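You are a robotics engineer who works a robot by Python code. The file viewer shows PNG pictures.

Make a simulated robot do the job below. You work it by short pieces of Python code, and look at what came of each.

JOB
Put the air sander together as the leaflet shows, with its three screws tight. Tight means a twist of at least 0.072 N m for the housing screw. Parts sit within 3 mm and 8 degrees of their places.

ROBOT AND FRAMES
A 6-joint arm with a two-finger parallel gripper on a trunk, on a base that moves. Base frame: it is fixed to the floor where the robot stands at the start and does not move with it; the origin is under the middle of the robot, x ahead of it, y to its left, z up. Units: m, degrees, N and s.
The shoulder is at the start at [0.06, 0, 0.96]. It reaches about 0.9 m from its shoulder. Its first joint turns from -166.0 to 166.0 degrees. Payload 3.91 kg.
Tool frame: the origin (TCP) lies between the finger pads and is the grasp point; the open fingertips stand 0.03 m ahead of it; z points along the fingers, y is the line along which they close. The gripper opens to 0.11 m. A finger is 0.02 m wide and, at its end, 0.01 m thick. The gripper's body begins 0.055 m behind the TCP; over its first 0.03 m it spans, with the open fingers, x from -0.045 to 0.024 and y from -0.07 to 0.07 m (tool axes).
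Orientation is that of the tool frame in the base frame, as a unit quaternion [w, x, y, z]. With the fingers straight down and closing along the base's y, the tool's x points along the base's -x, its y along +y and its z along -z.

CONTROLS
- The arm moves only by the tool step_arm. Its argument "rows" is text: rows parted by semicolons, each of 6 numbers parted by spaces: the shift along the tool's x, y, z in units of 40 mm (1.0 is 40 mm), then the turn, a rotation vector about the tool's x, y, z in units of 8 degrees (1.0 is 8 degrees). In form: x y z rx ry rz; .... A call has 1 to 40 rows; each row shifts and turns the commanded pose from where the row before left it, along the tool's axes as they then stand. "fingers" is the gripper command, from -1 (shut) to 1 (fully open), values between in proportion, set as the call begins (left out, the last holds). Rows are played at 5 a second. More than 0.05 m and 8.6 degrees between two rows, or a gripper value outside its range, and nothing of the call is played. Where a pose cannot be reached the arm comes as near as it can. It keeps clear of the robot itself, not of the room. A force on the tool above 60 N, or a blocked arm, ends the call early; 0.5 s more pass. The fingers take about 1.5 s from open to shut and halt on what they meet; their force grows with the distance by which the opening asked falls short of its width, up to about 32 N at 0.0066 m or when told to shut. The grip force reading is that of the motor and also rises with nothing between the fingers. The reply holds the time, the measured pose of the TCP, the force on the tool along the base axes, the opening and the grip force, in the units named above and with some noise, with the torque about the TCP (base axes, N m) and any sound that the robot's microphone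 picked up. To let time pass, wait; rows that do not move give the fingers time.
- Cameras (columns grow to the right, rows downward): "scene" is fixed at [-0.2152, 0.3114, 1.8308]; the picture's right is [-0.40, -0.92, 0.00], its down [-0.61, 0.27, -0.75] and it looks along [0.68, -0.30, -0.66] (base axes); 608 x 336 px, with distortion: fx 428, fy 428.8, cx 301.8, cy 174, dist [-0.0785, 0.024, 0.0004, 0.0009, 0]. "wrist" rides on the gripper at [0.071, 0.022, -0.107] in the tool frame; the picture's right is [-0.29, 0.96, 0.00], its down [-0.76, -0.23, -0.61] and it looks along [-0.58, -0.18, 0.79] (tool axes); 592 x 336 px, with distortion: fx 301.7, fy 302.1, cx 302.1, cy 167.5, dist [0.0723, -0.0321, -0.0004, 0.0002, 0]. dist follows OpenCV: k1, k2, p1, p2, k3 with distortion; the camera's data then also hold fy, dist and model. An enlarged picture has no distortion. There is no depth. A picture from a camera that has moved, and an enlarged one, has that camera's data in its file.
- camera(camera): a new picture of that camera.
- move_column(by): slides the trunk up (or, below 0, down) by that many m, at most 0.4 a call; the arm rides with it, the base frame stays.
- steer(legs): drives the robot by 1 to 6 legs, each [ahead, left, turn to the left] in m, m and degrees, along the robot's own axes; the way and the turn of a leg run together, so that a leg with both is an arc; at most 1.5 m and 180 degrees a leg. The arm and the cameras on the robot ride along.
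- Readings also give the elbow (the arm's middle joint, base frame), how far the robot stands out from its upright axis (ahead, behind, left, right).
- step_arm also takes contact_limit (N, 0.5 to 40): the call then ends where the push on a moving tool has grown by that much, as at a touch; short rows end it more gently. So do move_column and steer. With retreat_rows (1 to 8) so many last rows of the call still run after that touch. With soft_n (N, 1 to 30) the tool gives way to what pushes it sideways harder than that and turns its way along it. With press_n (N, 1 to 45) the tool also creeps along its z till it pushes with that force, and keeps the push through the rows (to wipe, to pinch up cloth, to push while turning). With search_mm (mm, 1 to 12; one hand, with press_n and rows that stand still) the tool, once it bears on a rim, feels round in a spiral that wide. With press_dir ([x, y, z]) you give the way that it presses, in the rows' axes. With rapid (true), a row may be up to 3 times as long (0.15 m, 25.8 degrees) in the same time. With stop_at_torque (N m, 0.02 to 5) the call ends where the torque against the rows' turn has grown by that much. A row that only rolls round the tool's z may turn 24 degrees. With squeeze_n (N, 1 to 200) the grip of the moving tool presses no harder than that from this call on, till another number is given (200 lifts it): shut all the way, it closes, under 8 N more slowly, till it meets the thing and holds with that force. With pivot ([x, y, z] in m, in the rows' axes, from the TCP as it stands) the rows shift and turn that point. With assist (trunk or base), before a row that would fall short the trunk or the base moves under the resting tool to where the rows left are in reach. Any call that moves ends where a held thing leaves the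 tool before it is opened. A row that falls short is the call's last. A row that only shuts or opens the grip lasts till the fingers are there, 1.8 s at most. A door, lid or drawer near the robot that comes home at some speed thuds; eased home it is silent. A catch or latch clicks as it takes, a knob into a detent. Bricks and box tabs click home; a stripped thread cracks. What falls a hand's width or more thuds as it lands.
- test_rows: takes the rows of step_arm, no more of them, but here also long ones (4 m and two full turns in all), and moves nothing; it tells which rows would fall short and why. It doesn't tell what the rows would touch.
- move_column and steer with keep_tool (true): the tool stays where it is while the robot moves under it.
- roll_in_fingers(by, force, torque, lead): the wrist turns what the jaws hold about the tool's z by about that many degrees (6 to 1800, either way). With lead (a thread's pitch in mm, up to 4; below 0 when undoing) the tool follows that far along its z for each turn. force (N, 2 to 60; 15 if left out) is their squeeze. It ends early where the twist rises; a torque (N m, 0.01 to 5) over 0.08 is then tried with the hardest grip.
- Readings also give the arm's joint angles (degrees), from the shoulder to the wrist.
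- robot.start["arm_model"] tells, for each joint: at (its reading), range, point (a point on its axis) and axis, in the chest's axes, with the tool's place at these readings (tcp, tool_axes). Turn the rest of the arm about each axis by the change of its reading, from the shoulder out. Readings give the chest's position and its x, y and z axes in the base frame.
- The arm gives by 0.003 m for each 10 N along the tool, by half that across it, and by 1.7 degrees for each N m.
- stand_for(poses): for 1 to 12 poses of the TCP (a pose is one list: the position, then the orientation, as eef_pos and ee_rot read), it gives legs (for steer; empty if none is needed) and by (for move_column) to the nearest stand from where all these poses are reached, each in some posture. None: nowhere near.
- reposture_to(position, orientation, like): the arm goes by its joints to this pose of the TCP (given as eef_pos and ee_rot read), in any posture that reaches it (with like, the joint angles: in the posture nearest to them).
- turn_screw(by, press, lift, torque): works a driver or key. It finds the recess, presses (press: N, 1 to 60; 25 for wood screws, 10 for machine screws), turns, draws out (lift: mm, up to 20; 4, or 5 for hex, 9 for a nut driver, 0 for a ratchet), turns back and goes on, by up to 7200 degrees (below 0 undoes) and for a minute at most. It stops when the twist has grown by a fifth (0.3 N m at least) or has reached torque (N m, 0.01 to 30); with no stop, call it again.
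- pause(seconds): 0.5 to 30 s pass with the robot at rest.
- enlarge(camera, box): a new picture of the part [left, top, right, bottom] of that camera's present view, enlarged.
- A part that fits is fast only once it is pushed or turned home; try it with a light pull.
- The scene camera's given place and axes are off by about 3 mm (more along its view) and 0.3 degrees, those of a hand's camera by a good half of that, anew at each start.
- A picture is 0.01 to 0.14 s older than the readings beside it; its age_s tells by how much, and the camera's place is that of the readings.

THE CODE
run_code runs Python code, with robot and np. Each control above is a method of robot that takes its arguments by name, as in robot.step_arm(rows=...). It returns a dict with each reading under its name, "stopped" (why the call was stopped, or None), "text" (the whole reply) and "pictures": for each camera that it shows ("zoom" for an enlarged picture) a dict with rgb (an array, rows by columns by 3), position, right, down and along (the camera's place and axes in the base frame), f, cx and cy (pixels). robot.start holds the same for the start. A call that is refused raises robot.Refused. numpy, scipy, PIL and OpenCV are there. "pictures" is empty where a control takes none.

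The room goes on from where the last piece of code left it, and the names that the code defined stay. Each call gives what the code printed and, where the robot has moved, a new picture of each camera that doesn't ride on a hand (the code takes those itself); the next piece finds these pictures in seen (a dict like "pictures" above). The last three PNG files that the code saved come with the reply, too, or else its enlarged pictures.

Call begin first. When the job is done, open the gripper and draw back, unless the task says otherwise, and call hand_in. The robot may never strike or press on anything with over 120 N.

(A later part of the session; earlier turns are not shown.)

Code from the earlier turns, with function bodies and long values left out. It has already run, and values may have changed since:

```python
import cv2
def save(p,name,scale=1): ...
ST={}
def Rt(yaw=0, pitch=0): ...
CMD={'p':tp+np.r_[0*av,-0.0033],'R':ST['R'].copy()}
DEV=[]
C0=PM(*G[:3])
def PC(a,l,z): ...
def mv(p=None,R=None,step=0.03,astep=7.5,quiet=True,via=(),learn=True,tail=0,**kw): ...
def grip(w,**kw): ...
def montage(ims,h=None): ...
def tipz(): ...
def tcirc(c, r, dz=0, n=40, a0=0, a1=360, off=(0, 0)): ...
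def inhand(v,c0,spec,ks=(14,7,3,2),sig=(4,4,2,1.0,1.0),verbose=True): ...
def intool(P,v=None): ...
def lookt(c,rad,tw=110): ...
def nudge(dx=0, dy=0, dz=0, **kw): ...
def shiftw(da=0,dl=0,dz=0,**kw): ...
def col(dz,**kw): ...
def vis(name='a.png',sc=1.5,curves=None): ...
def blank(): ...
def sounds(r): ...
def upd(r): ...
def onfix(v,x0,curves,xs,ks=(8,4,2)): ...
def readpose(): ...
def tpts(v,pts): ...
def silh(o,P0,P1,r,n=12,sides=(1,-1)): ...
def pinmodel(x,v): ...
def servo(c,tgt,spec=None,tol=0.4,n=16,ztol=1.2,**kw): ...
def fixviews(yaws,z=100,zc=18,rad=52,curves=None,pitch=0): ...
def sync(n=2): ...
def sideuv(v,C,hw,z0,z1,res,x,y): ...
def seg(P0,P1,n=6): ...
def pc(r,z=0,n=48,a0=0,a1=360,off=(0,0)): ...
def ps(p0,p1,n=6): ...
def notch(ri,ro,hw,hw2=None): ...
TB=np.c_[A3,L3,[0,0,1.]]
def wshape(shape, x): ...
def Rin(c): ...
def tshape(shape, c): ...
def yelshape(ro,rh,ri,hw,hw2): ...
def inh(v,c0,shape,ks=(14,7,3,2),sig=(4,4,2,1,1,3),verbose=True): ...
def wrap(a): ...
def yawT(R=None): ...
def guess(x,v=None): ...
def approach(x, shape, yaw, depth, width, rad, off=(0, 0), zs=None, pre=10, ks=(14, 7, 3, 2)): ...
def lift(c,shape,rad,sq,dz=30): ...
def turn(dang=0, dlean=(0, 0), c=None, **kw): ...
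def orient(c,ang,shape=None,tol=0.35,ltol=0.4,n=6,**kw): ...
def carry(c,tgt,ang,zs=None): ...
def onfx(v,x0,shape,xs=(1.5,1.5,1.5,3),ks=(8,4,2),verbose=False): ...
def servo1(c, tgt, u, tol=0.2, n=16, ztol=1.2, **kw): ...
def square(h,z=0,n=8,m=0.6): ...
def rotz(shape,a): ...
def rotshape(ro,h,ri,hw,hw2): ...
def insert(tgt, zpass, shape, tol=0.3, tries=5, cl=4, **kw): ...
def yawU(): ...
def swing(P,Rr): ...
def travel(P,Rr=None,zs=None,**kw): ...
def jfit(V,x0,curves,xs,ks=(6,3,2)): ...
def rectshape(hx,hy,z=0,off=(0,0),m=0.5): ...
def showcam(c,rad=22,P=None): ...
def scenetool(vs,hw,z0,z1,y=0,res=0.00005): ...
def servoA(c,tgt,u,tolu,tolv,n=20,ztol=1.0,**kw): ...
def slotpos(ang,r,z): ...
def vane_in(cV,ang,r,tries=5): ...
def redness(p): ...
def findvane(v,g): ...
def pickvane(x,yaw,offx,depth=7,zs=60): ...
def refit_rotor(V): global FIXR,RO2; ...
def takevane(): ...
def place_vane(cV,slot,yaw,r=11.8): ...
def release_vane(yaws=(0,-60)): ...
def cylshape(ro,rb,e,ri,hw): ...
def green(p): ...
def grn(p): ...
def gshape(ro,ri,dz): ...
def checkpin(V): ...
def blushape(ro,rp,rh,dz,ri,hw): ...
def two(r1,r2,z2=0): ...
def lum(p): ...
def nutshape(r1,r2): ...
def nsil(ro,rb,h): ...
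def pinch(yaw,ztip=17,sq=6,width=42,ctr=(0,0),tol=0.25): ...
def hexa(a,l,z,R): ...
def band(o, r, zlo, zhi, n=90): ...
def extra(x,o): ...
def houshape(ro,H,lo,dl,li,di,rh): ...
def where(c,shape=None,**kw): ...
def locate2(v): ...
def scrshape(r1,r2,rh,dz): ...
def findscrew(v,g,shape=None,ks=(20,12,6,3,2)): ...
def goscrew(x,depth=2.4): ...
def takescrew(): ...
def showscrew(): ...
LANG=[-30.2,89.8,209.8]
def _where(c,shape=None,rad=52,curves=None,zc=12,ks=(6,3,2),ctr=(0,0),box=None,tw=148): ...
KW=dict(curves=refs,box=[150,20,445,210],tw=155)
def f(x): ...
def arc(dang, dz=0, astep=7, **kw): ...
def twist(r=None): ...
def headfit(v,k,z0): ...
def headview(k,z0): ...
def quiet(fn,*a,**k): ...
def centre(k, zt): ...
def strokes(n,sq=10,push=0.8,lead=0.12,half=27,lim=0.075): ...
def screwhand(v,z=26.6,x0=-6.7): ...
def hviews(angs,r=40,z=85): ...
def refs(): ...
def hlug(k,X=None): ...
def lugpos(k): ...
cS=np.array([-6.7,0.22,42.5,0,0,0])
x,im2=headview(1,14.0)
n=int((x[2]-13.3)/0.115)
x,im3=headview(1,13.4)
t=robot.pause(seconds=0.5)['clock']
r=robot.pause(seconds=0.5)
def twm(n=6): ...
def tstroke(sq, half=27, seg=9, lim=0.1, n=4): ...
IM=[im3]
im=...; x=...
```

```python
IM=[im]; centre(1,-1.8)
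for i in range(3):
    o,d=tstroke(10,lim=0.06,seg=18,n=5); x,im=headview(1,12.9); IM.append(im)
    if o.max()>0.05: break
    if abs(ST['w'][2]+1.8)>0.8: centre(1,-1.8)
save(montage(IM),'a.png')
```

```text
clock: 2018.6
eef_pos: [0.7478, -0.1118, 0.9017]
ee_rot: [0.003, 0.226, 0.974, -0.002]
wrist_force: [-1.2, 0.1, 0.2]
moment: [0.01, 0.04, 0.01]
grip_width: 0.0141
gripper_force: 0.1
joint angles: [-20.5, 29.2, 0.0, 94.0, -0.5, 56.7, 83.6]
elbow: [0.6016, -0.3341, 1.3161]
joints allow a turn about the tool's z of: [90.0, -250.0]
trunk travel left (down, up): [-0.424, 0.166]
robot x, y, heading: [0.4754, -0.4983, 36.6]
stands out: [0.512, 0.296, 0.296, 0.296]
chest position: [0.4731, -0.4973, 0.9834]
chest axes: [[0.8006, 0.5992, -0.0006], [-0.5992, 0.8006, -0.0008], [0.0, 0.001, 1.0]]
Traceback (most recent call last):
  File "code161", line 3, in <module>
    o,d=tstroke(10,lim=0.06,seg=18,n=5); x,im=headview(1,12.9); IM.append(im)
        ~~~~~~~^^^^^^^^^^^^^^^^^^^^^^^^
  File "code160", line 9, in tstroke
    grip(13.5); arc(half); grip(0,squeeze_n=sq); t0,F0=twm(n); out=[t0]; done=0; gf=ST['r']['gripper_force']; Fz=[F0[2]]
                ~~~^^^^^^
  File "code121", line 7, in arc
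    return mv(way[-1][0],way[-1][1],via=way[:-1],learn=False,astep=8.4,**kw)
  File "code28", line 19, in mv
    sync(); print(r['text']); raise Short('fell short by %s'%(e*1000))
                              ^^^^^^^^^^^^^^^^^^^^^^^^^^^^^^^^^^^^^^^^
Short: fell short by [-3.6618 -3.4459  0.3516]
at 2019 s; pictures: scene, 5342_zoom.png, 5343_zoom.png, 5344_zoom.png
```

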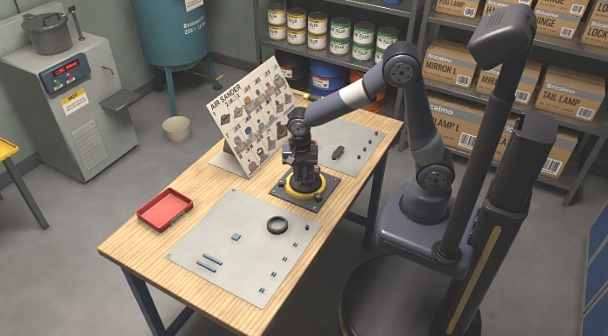

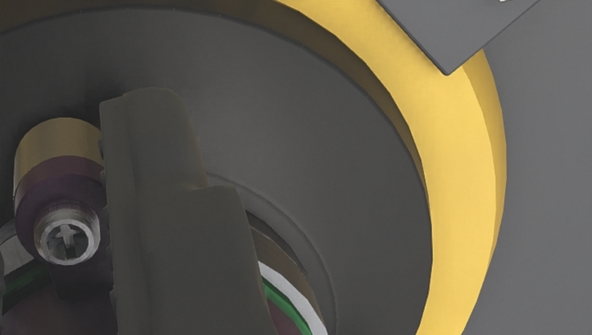

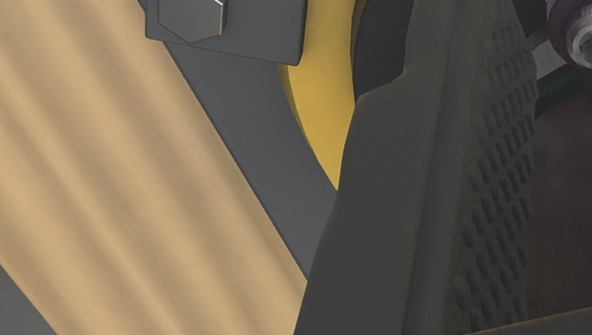

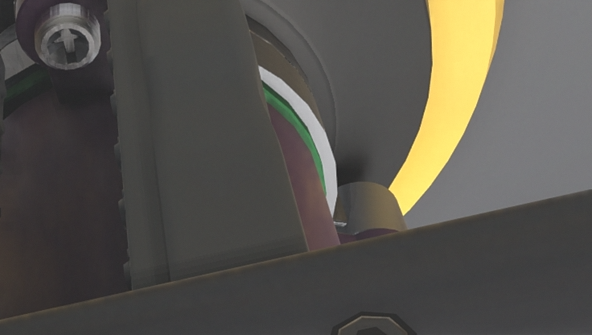

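```python
print(np.array(DEV[-24:])[:,:3].round(4)*1000)
grip(18); sync(); arc(-27); 
def recentre(k,zt):
    sync(); quiet(where,cS,**KW); centre(k,zt)
recentre(1,-1.8); x,im=headview(1,12.9); IM=[im]
for i in range(3):
    o,d=tstroke(10,lim=0.06,seg=18,n=5); sync(); x,im=headview(1,12.9); IM.append(im)
    if o.max()>0.05: break
    centre(1,-1.8)
save(montage(IM),'a.png')
```

```text
[[-2.6 -1.6  0.8]
 [-2.3 -1.3  0.6]
 [-1.  -1.6  0.8]
 [-2.6 -2.8  0.7]
 [-2.  -2.6  1.1]
 [-1.4 -1.4  0.6]
 [-1.7 -1.   0.1]
 [-1.6 -2.4  0.8]
 [-2.  -1.8  0.8]
 [-2.  -2.1  0. ]
 [-1.2 -1.6  2. ]
 [-1.  -2.   0.1]
 [-0.8 -2.2  1.2]
 [-2.8 -2.8  0.6]
 [-2.3 -2.1  0.9]
 [-2.5 -2.2  0.4]
 [-2.2 -1.4  1.4]
 [-1.9 -1.8  0.9]
 [-3.  -0.8  0.8]
 [-2.1 -2.1  1.2]
 [-1.3 -3.  -0.7]
 [-2.8 -1.8  0.2]
 [-2.7 -2.8 -1.1]
 [-2.8 -3.8  0.7]]
part [-0.77 40.26 -1.56] ang 89.62 lean [0.31 0.18] d [ 0.6 -0.3  1.1] F [ 0.2 -0.1  0.4]
head [ 0.15 40.76 13.08]
sq 10 gf 21.6 turned 54 twist [-0.008  0.019  0.015  0.003] Fz [1.9 1.7 1.6 1.7] F [-3.6  0.6  1.7]
part [ 0.74 40.5  -1.46] ang 89.71 lean [0.15 0.22] d [0.3 0.1 0.7] F [-0.1 -0.   0.2]
head [ 0.15 40.77 13.02]
sq 10 gf 12.0 turned 54 twist [-0.009  0.021  0.001  0.015] Fz [1.8 1.7 1.7 1.7] F [-2.7  1.   1.7]
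part [ 0.3  40.67 -2.26] ang 89.84 lean [-0.03  0.18] d [-0.3 -0.1  0.8] F [ 0.4 -0.  -0.1]
head [ 0.21 40.75 13.05]
sq 10 gf 19.7 turned 54 twist [ 0.007  0.019 -0.006  0.014] Fz [1.9 0.2 1.4 0. ] F [-3.4  0.8  0. ]
part [ 1.34 39.66 -1.41] ang 89.97 lean [0.13 0.46] d [0.4 0.7 0.2] F [-0.2 -0.   0.1]
head [ 0.18 40.77 12.9 ]
at 2097 s; pictures: scene, a.png
```

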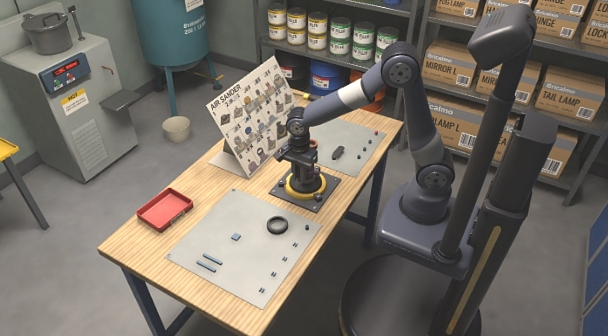

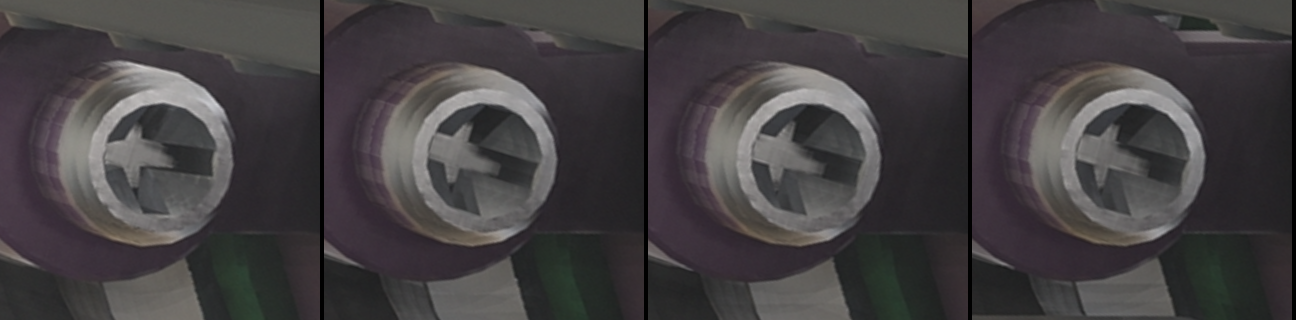

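```python
def dstroke(sq,lim,half=27,astep=3,span=None):
    grip(13.5); arc(half); grip(0,squeeze_n=sq); t0,F0=twm(2); gf=ST['r']['gripper_force']; wd=ST['r']['grip_width']; y0=yawT(ST['R'])
    r=arc(-(span or 2*half),astep=astep,stop_at_torque=lim); txt=r['text']; t1,F1=twist(r); done=wrap(y0-yawT(ST['R']))
    t2,F2=twm(3)
    print('sq',sq,'gf',gf,'w',wd,'lim',lim,'turned %.1f'%done,'stopped',r['stopped'],'twist %.3f then %.3f'%(t1,t2),'F',F0.round(1),F2.round(1))
    grip(13.5); sync(); arc(done-half); grip(18)
    return txt
recentre(1,-1.7)
txt=dstroke(10,0.03); print(txt); sync(); x,im=headview(1,12.9); IM=[IM[-1],im]; save(montage(IM),'a.png')
```

```text
>> ['stopped in row 6: the torque grew by the amount asked; the commanded pose is now the measured one']
STOP stopped in row 6: the torque grew by the amount asked; the commanded pose is now the measured one [-1.  47.7 40.5]
sq 10 gf 20.0 w 0.0079 lim 0.03 turned 12.9 stopped stopped in row 6: the torque grew by the amount asked; the commanded pose is now the measured one twist -0.039 then 0.012 F [-1.6 -2.2  2.2] [ 1.3 -0.3  1.8]
clock: 2106.6
eef_pos: [0.75, -0.1088, 0.902]
ee_rot: [0.004, 0.337, 0.942, -0.005]
wrist_force: [1.1, -1.1, 1.5]
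moment: [0.01, 0.01, -0.04]
grip_width: 0.0077
gripper_force: 19.6
joint angles: [-20.6, 29.7, 0.0, 93.2, -0.6, 57.4, 97.0]
elbow: [0.6048, -0.3302, 1.3177]
joints allow a turn about the tool's z of: [70.0, -270.0]
trunk travel left (down, up): [-0.424, 0.166]
robot x, y, heading: [0.4754, -0.4983, 36.6]
stands out: [0.514, 0.296, 0.296, 0.296]
chest position: [0.4732, -0.4973, 0.9834]
chest axes: [[0.8006, 0.5992, -0.0006], [-0.5992, 0.8006, -0.0007], [0.0001, 0.0009, 1.0]]
stopped in row 6: the torque grew by the amount asked; the commanded pose is now the measured one
part [ 0.11 40.15 -2.54] ang 89.84 lean [0.15 0.73] d [ 0.2  0.4 -0.1] F [ 0.  -0.1 -0.1]
head [ 0.13 40.78 12.93]
at 2111 s; pictures: scene, a.png
```

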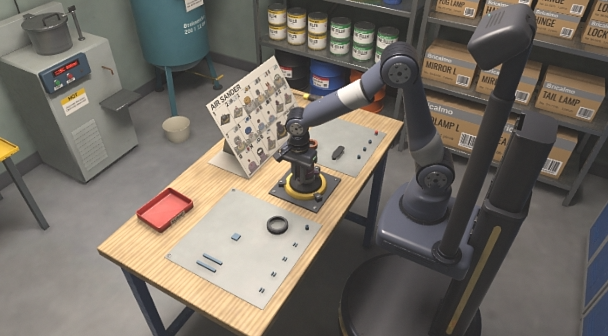

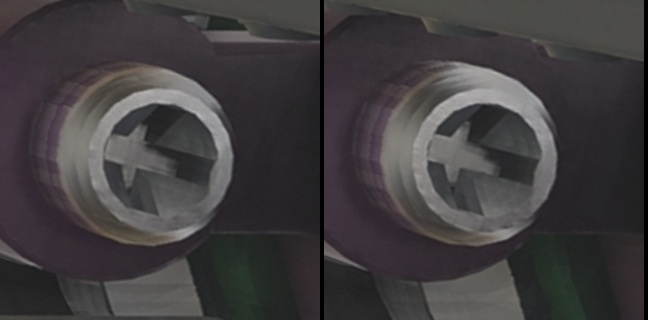

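```python
orient(cS,LANG[1],**KW); recentre(1,-1.5)
arc(27); r=arc(-54,astep=3,stop_at_torque=0.03); print('free',r['stopped']); 
sync(); quiet(where,cS,**KW); arc(wrap(LANG[1]-ST['ang'])); recentre(1,-1.7)
for lim in (0.05,0.07,0.09):
    txt=dstroke(10,lim); sync(); x,im=headview(1,12.9); IM.append(im); centre(1,-1.7)
save(montage(IM[-4:]),'a.png')
```

```text
part [ 0.02 40.25 -2.06] ang 89.65 lean [0.03 0.11] d [0.1 0.3 1. ] F [-0.1  0.1  0.1]
free None
>> ['stopped in row 7: the torque grew by the amount asked; the commanded pose is now the measured one']
STOP stopped in row 7: the torque grew by the amount asked; the commanded pose is now the measured one [-2.5 47.7 40.3]
sq 10 gf 11.3 w 0.0077 lim 0.05 turned 17.6 stopped stopped in row 7: the torque grew by the amount asked; the commanded pose is now the measured one twist 0.013 then -0.005 F [2.4 0.5 1.7] [ 1.4 -0.6  0.1]
part [ 0.23 41.37 -1.79] ang 89.53 lean [ 0.05 -0.12] d [ 1.  -0.1  0.6] F [-0.   0.1  0.1]
head [ 0.17 40.77 13.11]
sq 10 gf 8.7 w 0.0082 lim 0.07 turned 53.7 stopped None twist 0.005 then -0.021 F [2.7 0.  0. ] [ 2.  -0.7  1.8]
part [-0.7  40.18 -1.81] ang 89.57 lean [-0.07 -0.09] d [-0.3 -0.1  0.5] F [-0.2  0.   0. ]
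head [ 0.16 40.77 13.04]
sq 10 gf 19.3 w 0.0075 lim 0.09 turned 53.8 stopped None twist 0.032 then 0.003 F [-0.8  2.3  1. ] [ 2.3 -1.1  0.1]
part [-1.2  40.86 -1.22] ang 89.44 lean [0.11 0.19] d [ 0.4 -0.2 -0. ] F [ 0.2 -0.2  0.4]
head [ 0.16 40.77 13.01]
at 2175 s; pictures: scene, a.png
```

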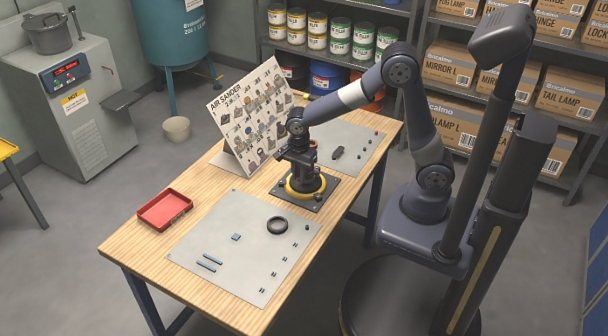

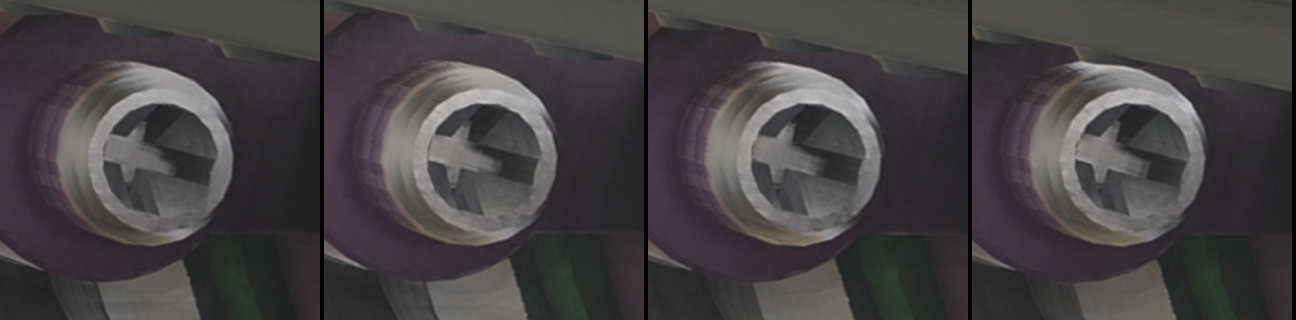

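```python
def goto_lug(k,zt=-1.7):
    grip(18); sync(); shiftw(0,0,20)
    LP=lugpos(k); mv(np.r_[CMD['p'][:2],C0[2]+0.125])
    if abs(yawU()-wrap(LANG[k]-180))>170: swing(PC(0,0,125),Rt(30,0))
    carry(cS,[*LP,70],LANG[k],zs=125); quiet(where,cS,**KW); quiet(orient,cS,LANG[k],**KW); w=ST['w']
    shiftw(LP[0]-w[0],LP[1]-w[1],25-w[2]); quiet(where,cS,**KW); w=ST['w']
    shiftw(LP[0]-w[0],LP[1]-w[1],5-w[2]); quiet(where,cS,**KW); w=ST['w']
    shiftw(LP[0]-w[0],LP[1]-w[1],zt+0.5-w[2],step=0.004); recentre(k,zt)
def snug(k,n=6):
    IM=[]; sync(); x,im=headview(k,13.2); IM.append(im); centre(k,-1.7)
    for i in range(n):
        txt=dstroke(10,0.06); sync(); x,im=headview(k,13.0); IM.append(im); 
        if np.linalg.norm(ST['lean'])>0.5: quiet(orient,cS,LANG[k],**KW)
        centre(k,-1.7)
    return IM
goto_lug(2); IM=snug(2,4); save(montage(IM),'a.png')
```

```text
part [-35.58 -20.04  -2.06] ang -150.43 lean [-0.13 -0.04] d [0.2 0.9 0.8] F [ 0.1  0.4 -0.1]
head [-35.39 -20.22  13.49]
sq 10 gf 8.8 w 0.0082 lim 0.06 turned 54.1 stopped None twist 0.036 then -0.020 F [ 1.1 -0.1  1.3] [ 0.1 -3.9  0.1]
part [-35.51 -19.37  -1.36] ang -149.98 lean [-0.22  0.29] d [0.7 0.6 0.6] F [ 0.1 -0.2  0.2]
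head [-35.4  -20.21  13.45]
sq 10 gf 8.3 w 0.0084 lim 0.06 turned 53.9 stopped None twist -0.027 then 0.001 F [-0.4  0.5  0.2] [ 1.2 -0.1  1.2]
part [-35.57 -20.91  -1.81] ang -150.34 lean [-0.17  0.25] d [-0.2  0.8  0.1] F [ 0.1 -0.  -0.6]
head [-35.41 -20.19  13.19]
sq 10 gf 7.9 w 0.0085 lim 0.06 turned 54.3 stopped None twist -0.002 then -0.033 F [ 1.1  0.2 -0. ] [ 2.7 -3.   1.2]
part [-35.93 -20.32  -1.93] ang -149.86 lean [-0.23  0.16] d [0.5 0.2 0.3] F [-0.  -0.1 -0.1]
head [-35.41 -20.21  13.22]
sq 10 gf 21.5 w 0.0077 lim 0.06 turned 53.7 stopped None twist 0.009 then 0.003 F [ 1.8 -0.3  1. ] [ 3.9 -4.5  1.4]
part [-35.63 -19.27  -1.72] ang -150.38 lean [-0.32  0.06] d [0.5 0.8 0.6] F [ 0.4  0.1 -0.1]
head [-35.41 -20.15  13.05]
at 2257 s; pictures: scene, a.png
```

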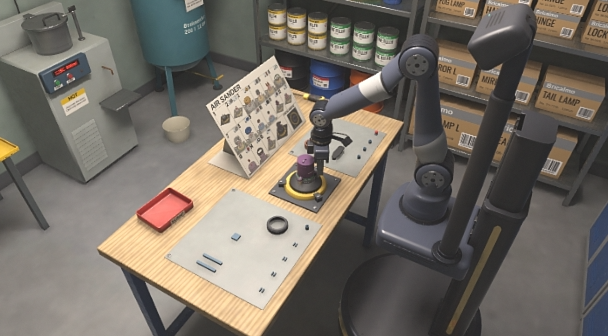

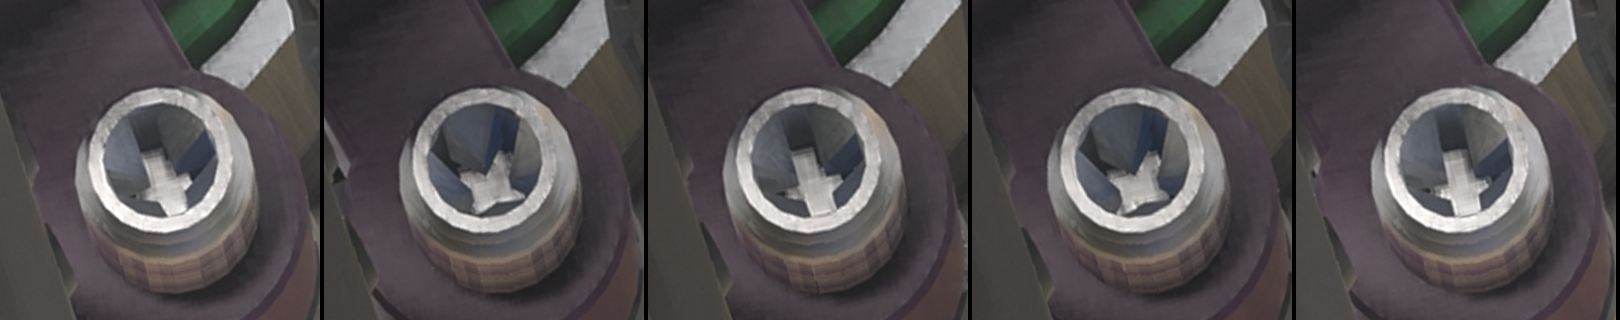

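```python
IM=snug(2,3); save(montage(IM),'a.png')
```

```text
part [-35.96 -19.5   -2.18] ang -150.36 lean [-0.34  0.07] d [-0.3  0.9  0.5] F [-0.3  0.2  0.2]
head [-35.41 -20.16  13.08]
sq 10 gf 21.6 w 0.0079 lim 0.06 turned 54.3 stopped None twist 0.007 then 0.016 F [-2.5  1.5  0.1] [-1.8 -2.4 -0.1]
part [-35.12 -19.3   -1.25] ang -150.08 lean [-0.27  0.11] d [-0.4 -0.1  0.5] F [0.2 0.4 0.5]
head [-35.39 -20.3   12.9 ]
sq 10 gf 12.2 w 0.0081 lim 0.06 turned 53.9 stopped None twist 0.072 then 0.017 F [ 1.3 -0.1  1.3] [1.1 0.1 3.9]
part [-36.27 -19.72  -2.97] ang -150.03 lean [-0.19 -0.1 ] d [-0.1  0.2  0.4] F [-0.4 -0.2  0.4]
head [-35.4  -20.26  12.85]
sq 10 gf 21.1 w 0.0075 lim 0.06 turned 54.0 stopped None twist 0.041 then -0.001 F [-0.4  2.6 -0. ] [ 2.4 -1.5  0.1]
part [-34.89 -20.02  -1.02] ang -150.20 lean [-0.07 -0.34] d [-0.6 -0.1  0.4] F [ 0.1 -0.2 -0.1]
head [-35.39 -20.28  12.92]
at 2312 s; pictures: scene, a.png
```

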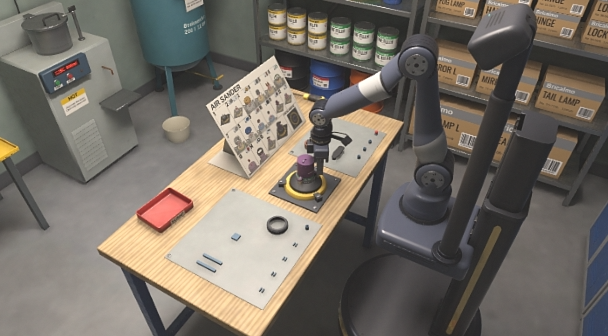

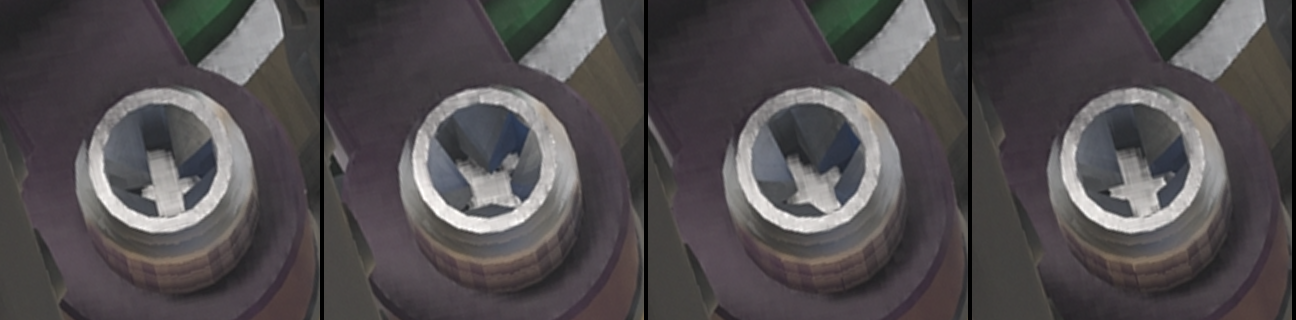

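```python
goto_lug(0); IM=snug(0,6); save(montage(IM[:4]),'a.png'); save(montage(IM[3:]),'b.png')
```

```text
part [ 35.16 -20.85  -0.72] ang -30.20 lean [-0.21  0.05] d [-0.   0.   1.1] F [-0.3 -0.1 -0. ]
head [ 35.2  -20.55  13.44]
sq 10 gf 21.5 w 0.008 lim 0.06 turned 53.9 stopped None twist -0.025 then -0.016 F [-2.2 -1.8  1.4] [-1.5 -2.1  2. ]
part [ 35.68 -19.8   -2.83] ang -30.24 lean [-0.4   0.12] d [-0.1  0.4  1. ] F [-0.3  0.1  0.3]
head [ 35.17 -20.58  13.28]
sq 10 gf 21.3 w 0.0074 lim 0.06 turned 53.8 stopped None twist -0.016 then -0.001 F [-1.8 -1.9  1.2] [-2.  -2.4 -0. ]
part [ 35.5  -17.97  -0.18] ang -30.47 lean [-0.06 -0.02] d [ 0.3 -0.   0.6] F [-0.1  0.1  0.3]
head [ 35.19 -20.57  13.16]
sq 10 gf 21.5 w 0.0078 lim 0.06 turned 54.3 stopped None twist -0.000 then 0.005 F [ 0.9 -0.1 -0.2] [ 1.  -4.4  0.1]
part [ 35.16 -19.28  -2.87] ang -30.08 lean [-0.12  0.05] d [ 0.8 -0.7  1.5] F [-0.1  0.  -0.4]
head [ 35.22 -20.53  12.98]
sq 10 gf 10.2 w 0.0082 lim 0.06 turned 53.6 stopped None twist 0.013 then 0.012 F [-0.9  2.3  0.2] [-0.8 -1.  -3. ]
part [ 35.61 -20.35  -1.45] ang -30.62 lean [-0.19  0.33] d [0.1 0.  0.7] F [ 0.3 -0.   0.3]
head [ 35.29 -20.47  13.04]
sq 10 gf 20.0 w 0.0076 lim 0.06 turned 53.7 stopped None twist 0.053 then 0.028 F [-1.9 -1.7  0.3] [-0.7 -4.3 -0.1]
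part [ 34.82 -19.57  -1.54] ang -30.81 lean [-0.54  0.04] d [-0.3  0.1 -0. ] F [-0.1 -0.1  0.1]
head [ 35.18 -20.57  13.03]
>> ['stopped in row 3: the torque grew by the amount asked; the commanded pose is now the measured one']
STOP stopped in row 3: the torque grew by the amount asked; the commanded pose is now the measured one [ 41.2 -20.8  41.5]
sq 10 gf 21.7 w 0.0076 lim 0.06 turned 4.2 stopped stopped in row 3: the torque grew by the amount asked; the commanded pose is now the measured one twist -0.003 then 0.005 F [ 0.5 -0.6  1.3] [ 0.4  0.1 -0. ]
part [ 35.41 -21.06  -0.57] ang -30.06 lean [-0.03 -0.14] d [ 0.2 -0.1  0.5] F [ 0.2 -0.1  0.1]
head [ 35.16 -20.59  12.92]
at 2430 s; pictures: scene, a.png, b.png
```

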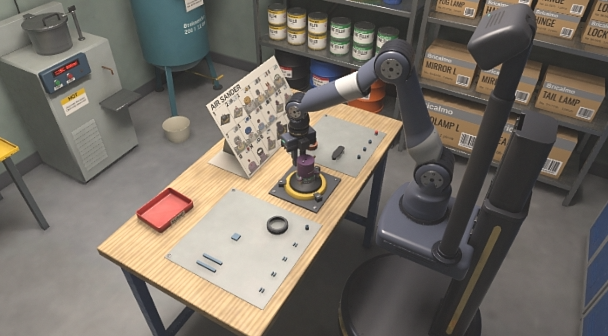

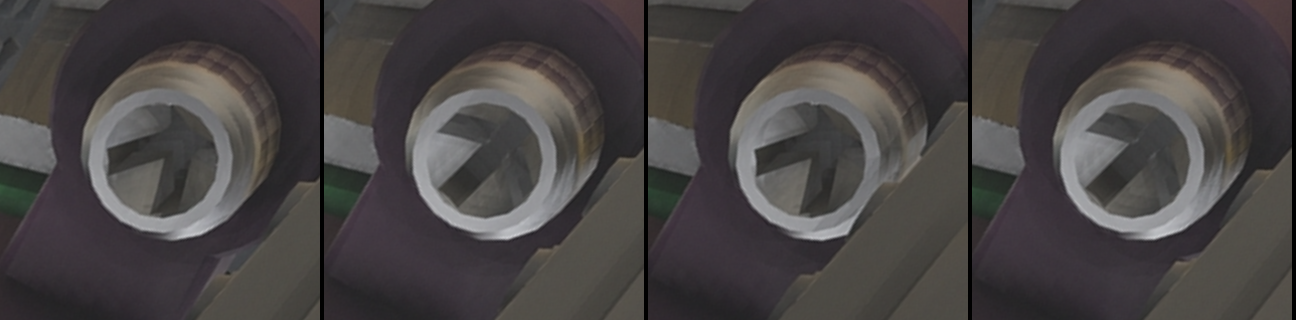

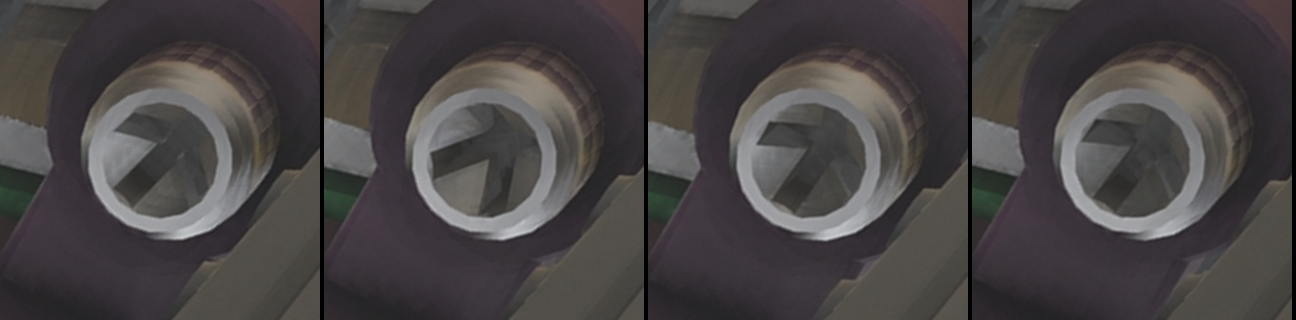

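```python
def ticks(im):
    im=cv2.resize(np.array(im)[60:260,60:260],None,fx=2,fy=2,interpolation=cv2.INTER_CUBIC); g=255/max(np.percentile(im,99),1); im=np.clip(im*g,0,255).astype(np.uint8).copy()
    for a_ in range(0,360,10):
        t=np.radians(a_); r0,r1=(116,140) if a_%30==0 else (116,126)
        cv2.line(im,(int(200+r0*np.cos(t)),int(200-r0*np.sin(t))),(int(200+r1*np.cos(t)),int(200-r1*np.sin(t))),(255,0,0),1)
    return im
def firm(k,steps,zt=-1.8):
    IM=[]; sync(); x,im=headview(k,13.0); IM.append(ticks(im)); centre(k,zt)
    for sq,lim in steps:
        txt=dstroke(sq,lim,astep=2); sync(); x,im=headview(k,13.0); IM.append(ticks(im))
        if np.linalg.norm(ST['lean'])>0.5: quiet(orient,cS,LANG[k],**KW)
        centre(k,zt)
    return IM
IM=firm(0,[(20,0.11),(20,0.11)]); save(montage(IM),'a.png')
```

```text
part [ 35.12 -20.1   -1.1 ] ang -30.03 lean [-0.02 -0.06] d [-0.   0.1  0.3] F [-0.1 -0.2 -0.3]
head [ 35.21 -20.55  13.05]
sq 20 gf 22.5 w 0.0077 lim 0.11 turned 53.9 stopped None twist 0.057 then 0.009 F [ 0.7 -0.2  0. ] [-3.5  0.5  0.3]
part [ 35.26 -20.38  -2.52] ang -30.04 lean [ 0.45 -0.1 ] d [-0.2  0.1 -0.1] F [ 0.1 -0.   0.1]
head [ 35.2  -20.55  13.  ]
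sq 20 gf 24.9 w 0.0077 lim 0.11 turned 54.0 stopped None twist 0.035 then 0.034 F [ 0.3 -4.3  0.2] [-2.1 -1.8 -0. ]
part [ 35.56 -18.4   -1.23] ang -30.44 lean [ 0.46 -0.42] d [0.5 0.1 0.3] F [ 0.1 -0.1 -0.1]
head [ 35.17 -20.59  12.94]
at 2475 s; pictures: scene, a.png
```

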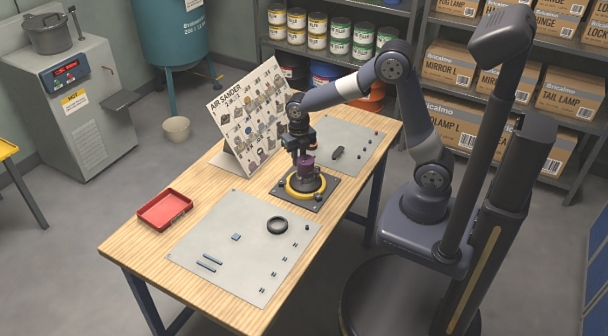

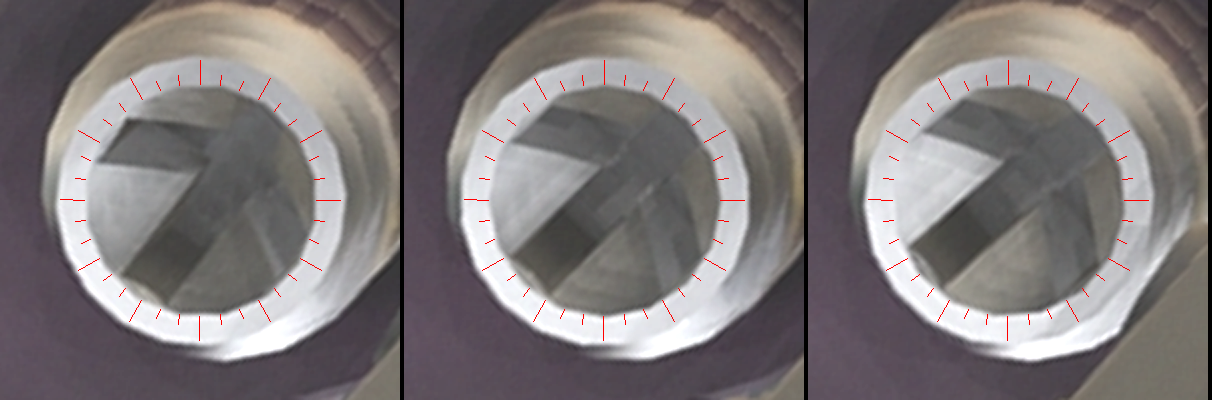

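```python
IM=firm(0,[(27,0.13),(27,0.13),(27,0.10)]); save(montage(IM),'a.png')
```

```text
part [ 34.61 -20.22  -0.92] ang -29.88 lean [-0.11  0.26] d [-0.9  0.6  1.1] F [ 0.2  0.  -0.3]
head [ 35.25 -20.51  12.96]
sq 27 gf 24.9 w 0.0079 lim 0.13 turned 54.2 stopped None twist 0.105 then 0.012 F [0.7 0.5 1.9] [-2.4 -2.3  1.4]
part [ 35.28 -19.7   -1.85] ang -29.63 lean [-0.06  0.08] d [-0.1 -0.1  0.3] F [-0.4 -0.1  0. ]
head [ 35.17 -20.59  12.96]
sq 27 gf 25.9 w 0.0081 lim 0.13 turned 53.8 stopped None twist 0.060 then -0.002 F [ 1.2 -0.5  1.9] [-2.1 -2.   2.1]
part [ 35.33 -19.48  -2.55] ang -29.83 lean [ 0.02 -0.18] d [-0.5 -0.1  0.8] F [-0.4 -0.2 -0.2]
head [ 35.21 -20.55  13.1 ]
sq 27 gf 26.3 w 0.0079 lim 0.1 turned 53.8 stopped None twist 0.072 then 0.018 F [ 0.5 -0.3 -0.2] [-2.  -2.4 -0.1]
part [ 36.79 -20.    -1.26] ang -30.28 lean [-0.01 -0.12] d [-0.3  0.5  0.5] F [0.3 0.3 0. ]
head [ 35.21 -20.54  12.94]
at 2539 s; pictures: scene, a.png
```

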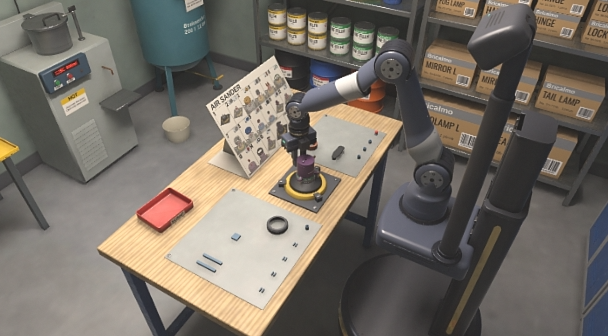

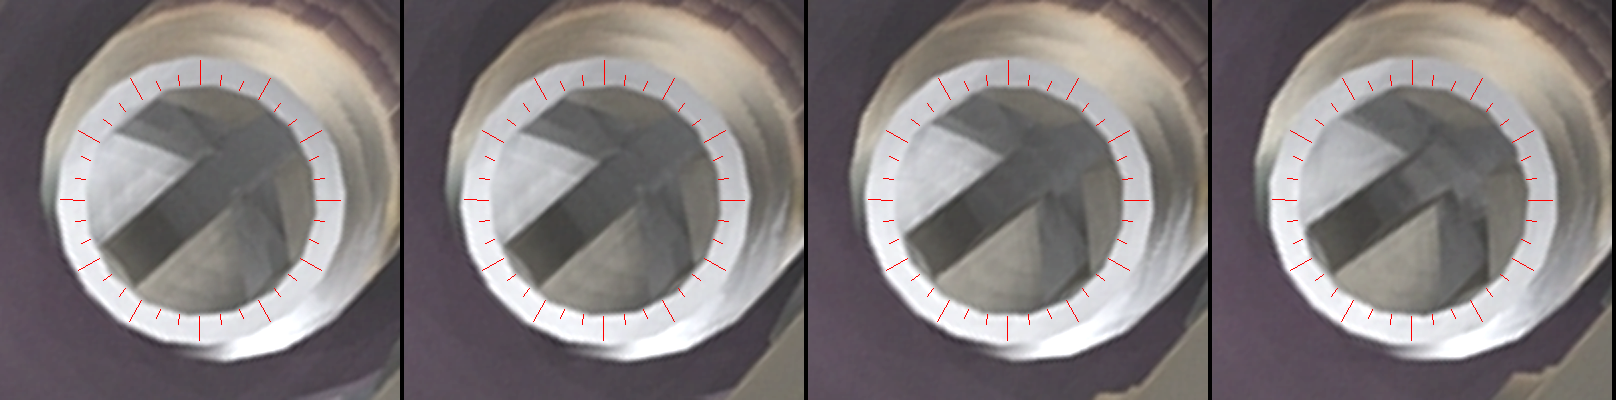

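```python
def firm(k,steps,zt=-1.9):
    IM=[]; sync(); x,im=headview(k,13.0); IM.append(ticks(im)); centre(k,zt)
    for sq,lim,st in steps:
        txt=dstroke(sq,lim,astep=st); sync(); x,im=headview(k,13.0); IM.append(ticks(im))
        if np.linalg.norm(ST['lean'])>0.5: quiet(orient,cS,LANG[k],**KW)
        centre(k,zt)
    return IM
IM=firm(0,[(200,0.12,4),(200,0.12,4)]); save(montage(IM),'a.png')
```

```text
part [ 35.19 -20.26  -1.32] ang -30.32 lean [-0.03 -0.13] d [0.1 0.4 0.5] F [0.5 0.1 0.2]
head [ 35.18 -20.57  12.95]
>> ['stopped in row 3: the torque grew by the amount asked; the commanded pose is now the measured one']
STOP stopped in row 3: the torque grew by the amount asked; the commanded pose is now the measured one [ 42.8 -20.9  40. ]
sq 200 gf 31.7 w 0.0076 lim 0.12 turned 5.1 stopped stopped in row 3: the torque grew by the amount asked; the commanded pose is now the measured one twist -0.000 then 0.018 F [ 0.9 -0.4  0.2] [0.8 0.2 0. ]
part [ 35.98 -20.39  -2.08] ang -30.27 lean [-0.01  0.16] d [ 1.3 -0.1  0.2] F [-0.1 -0.3  0. ]
head [ 35.24 -20.52  12.96]
>> ['stopped in row 3: the torque grew by the amount asked; the commanded pose is now the measured one']
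STOP stopped in row 3: the torque grew by the amount asked; the commanded pose is now the measured one [ 42.2 -20.2  41.5]
sq 200 gf 31.7 w 0.0072 lim 0.12 turned 5.4 stopped stopped in row 3: the torque grew by the amount asked; the commanded pose is now the measured one twist -0.028 then 0.011 F [ 0.8 -0.3  1.9] [0.2 0.2 0. ]
part [ 35.24 -21.12  -1.68] ang -29.84 lean [0.05 0.36] d [0.5 0.3 0.2] F [ 0.1  0.2 -0. ]
head [ 35.27 -20.49  13.05]
at 2566 s; pictures: scene, a.png
```

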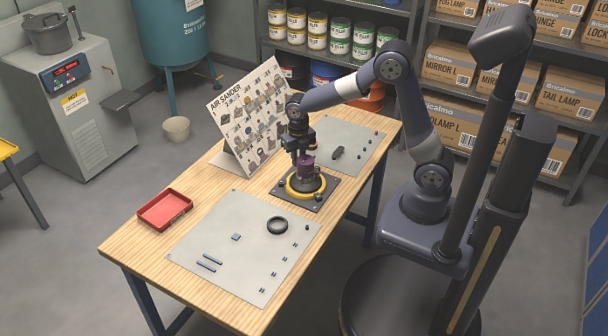

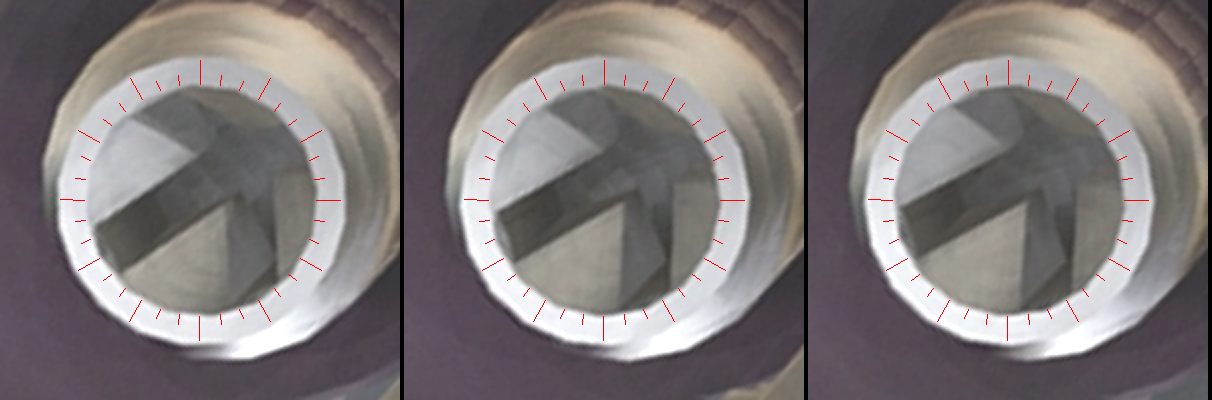

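```python
def tighten(k,lim=0.12,zt=-1.9,nmax=6):
    IM=[]; sync(); x,im=headview(k,13.0); IM.append(ticks(im)); centre(k,zt); ok=0
    for i in range(nmax):
        txt=dstroke(200,lim,astep=3); import re; m=re.search(r'stopped in row (\d+): the torque',txt)
        sync(); x,im=headview(k,13.0); IM.append(ticks(im))
        ok=ok+1 if m and int(m.group(1))<=4 else 0
        if ok>=2 or 'crack' in txt: break
        if np.linalg.norm(ST['lean'])>0.5: quiet(orient,cS,LANG[k],**KW)
        centre(k,zt)
    return IM
goto_lug(2); IM=tighten(2,nmax=3); save(montage(IM),'a.png')
```

```text
part [-36.14 -20.22  -0.95] ang -149.97 lean [ 0.21 -0.04] d [0.5 0.8 0.6] F [0.2 0.1 0.2]
head [-35.41 -20.2   12.92]
sq 200 gf 32.1 w 0.0079 lim 0.12 turned 54.0 stopped None twist 0.071 then 0.015 F [-1.6  2.3  0. ] [-2.7  1.9  1. ]
part [-34.01 -20.95  -2.39] ang -149.98 lean [ 0.26 -0.27] d [0.1 0.9 1. ] F [-0.1  0.2 -0.2]
head [-35.42 -20.19  12.92]
sq 200 gf 32.0 w 0.0076 lim 0.12 turned 53.9 stopped None twist 0.113 then 0.010 F [-0.4  2.7  1.2] [-1.9  2.3  1.4]
part [-34.51 -21.21  -2.31] ang -150.18 lean [ 0.31 -0.53] d [ 0.3 -0.1  0.6] F [-0.1 -0.3 -0.1]
head [-35.39 -20.28  12.94]
>> ['stopped in row 6: the torque grew by the amount asked; the commanded pose is now the measured one']
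STOP stopped in row 6: the torque grew by the amount asked; the commanded pose is now the measured one [-40.6 -23.5  40.9]
sq 200 gf 31.9 w 0.0072 lim 0.12 turned 15.1 stopped stopped in row 6: the torque grew by the amount asked; the commanded pose is now the measured one twist -0.011 then 0.028 F [-0.6  0.9  0.2] [ 1.4 -0.4  1.3]
part [-35.35 -20.13  -1.88] ang -149.93 lean [-0.24  0.37] d [ 0.7 -0.2  0.5] F [-0.2 -0.3  0. ]
head [-35.39 -20.27  12.95]
at 2632 s; pictures: scene, a.png
```

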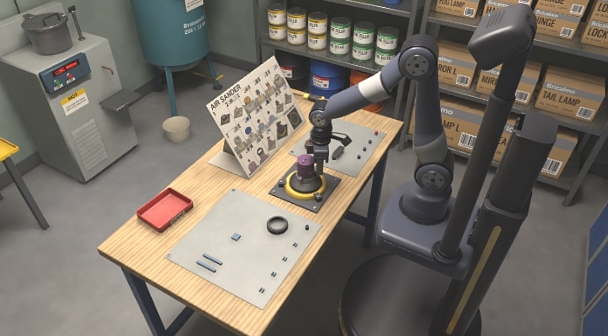

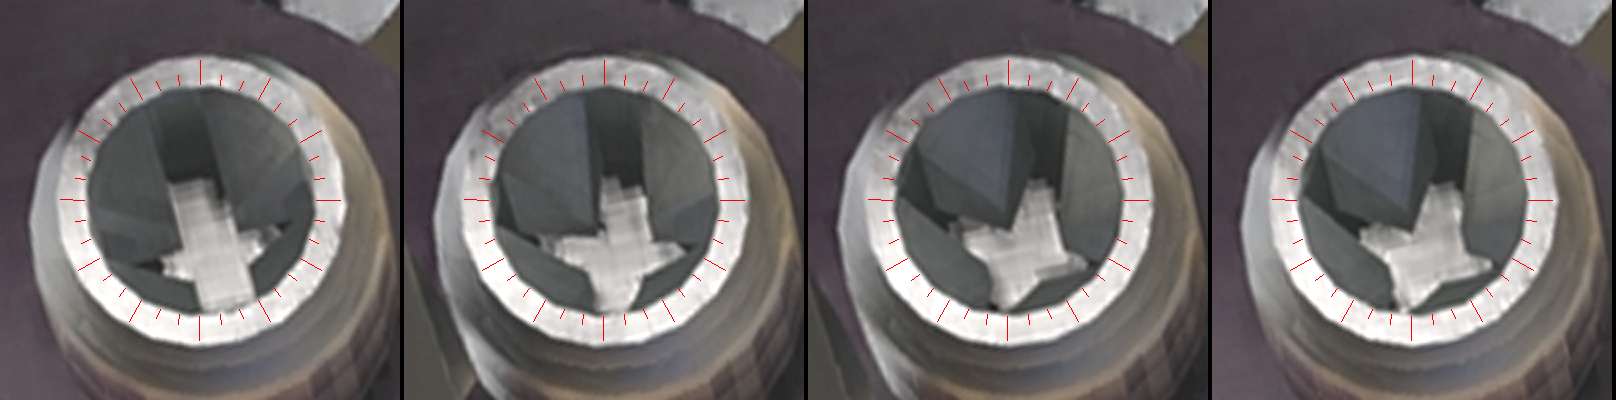

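```python
IM=firm(2,[(200,0.12,4),(200,0.12,4)]); save(montage(IM),'a.png')
```

```text
part [-35.2  -19.41  -2.09] ang -149.95 lean [-0.27  0.4 ] d [1.1 0.7 0.9] F [ 0.  -0.1 -0.2]
head [-35.4  -20.22  12.9 ]
>> ['stopped in row 6: the torque grew by the amount asked; the commanded pose is now the measured one']
STOP stopped in row 6: the torque grew by the amount asked; the commanded pose is now the measured one [-41.9 -25.5  40.5]
sq 200 gf 32.3 w 0.0073 lim 0.12 turned 20.0 stopped stopped in row 6: the torque grew by the amount asked; the commanded pose is now the measured one twist -0.017 then 0.007 F [ 1.5 -0.4 -0.1] [-1.3 -2.2  1.3]
part [-35.61 -20.2   -1.35] ang -149.39 lean [-0.05  0.58] d [ 0.  -0.  -0.2] F [0.  0.2 0.1]
head [-35.38 -20.29  13.04]
>> ['stopped in row 5: the torque grew by the amount asked; the commanded pose is now the measured one']
STOP stopped in row 5: the torque grew by the amount asked; the commanded pose is now the measured one [-40.8 -24.7  39.7]
sq 200 gf 32.2 w 0.0075 lim 0.12 turned 15.0 stopped stopped in row 5: the torque grew by the amount asked; the commanded pose is now the measured one twist -0.027 then 0.030 F [-2.6  1.3  1.5] [-2.7  0.9  1.2]
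part [-34.93 -19.91  -1.87] ang -150.50 lean [-0.06 -0.4 ] d [-0.1 -0.1  1.1] F [-0.  0. -0.]
head [-35.39 -20.27  12.89]
at 2664 s; pictures: scene, a.png
```

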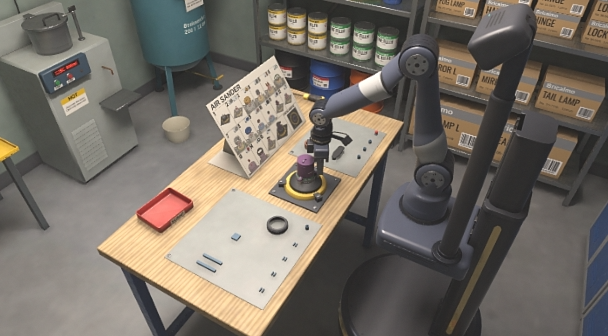

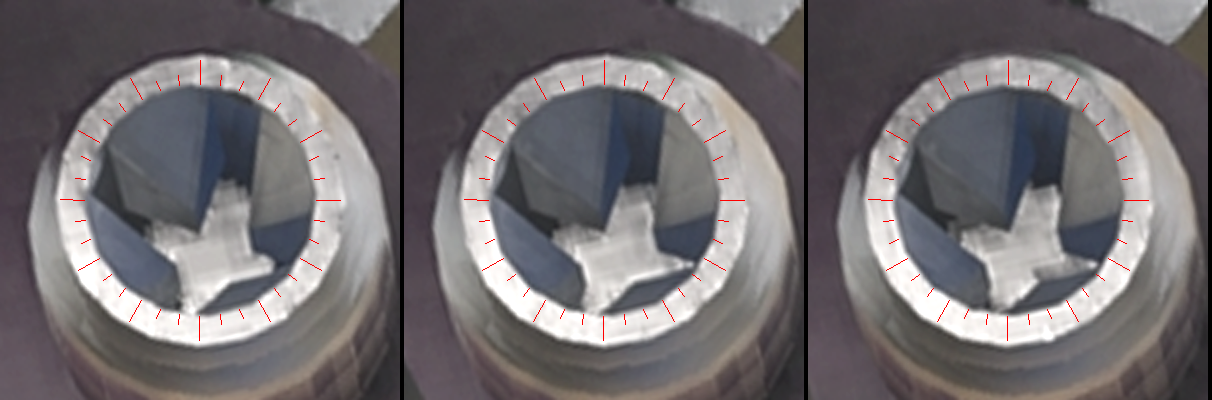

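```python
goto_lug(1); IM=tighten(1,nmax=3); save(montage(IM),'a.png')
```

```text
part [-0.14 40.51 -0.82] ang 89.94 lean [0.14 0.26] d [ 0.7 -0.9  0.6] F [-0.  -0.1 -0.2]
head [ 0.23 40.75 12.95]
sq 200 gf 31.9 w 0.0081 lim 0.12 turned 54.0 stopped None twist 0.038 then 0.040 F [-1.5  0.9  1.4] [-6.4  1.4  3.3]
part [ 1.87 41.03 -3.07] ang 90.04 lean [0.   0.37] d [0.1 0.  0.4] F [-0.1  0.2 -0. ]
head [ 0.19 40.76 13.07]
sq 200 gf 31.8 w 0.0076 lim 0.12 turned 53.9 stopped None twist 0.080 then 0.015 F [-1.3 -1.1  0.1] [-3.6  1.   1.7]
part [ 0.56 40.74 -1.74] ang 90.01 lean [-0.19  0.61] d [0.5 0.4 0.2] F [ 0.  -0.3  0.2]
head [ 0.15 40.78 13.08]
>> ['stopped in row 6: the torque grew by the amount asked; the commanded pose is now the measured one']
STOP stopped in row 6: the torque grew by the amount asked; the commanded pose is now the measured one [-2.  47.  39.9]
sq 200 gf 32.2 w 0.0071 lim 0.12 turned 13.9 stopped stopped in row 6: the torque grew by the amount asked; the commanded pose is now the measured one twist 0.020 then 0.019 F [ 2.1  0.3 -0.1] [ 1.4 -0.7 -0.3]
part [ 0.45 40.74 -1.56] ang 89.47 lean [-0.77 -0.09] d [ 0.  -0.4  0.9] F [-0.1  0.2 -0.2]
head [ 0.08 40.79 13.01]
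at 2738 s; pictures: scene, a.png
```

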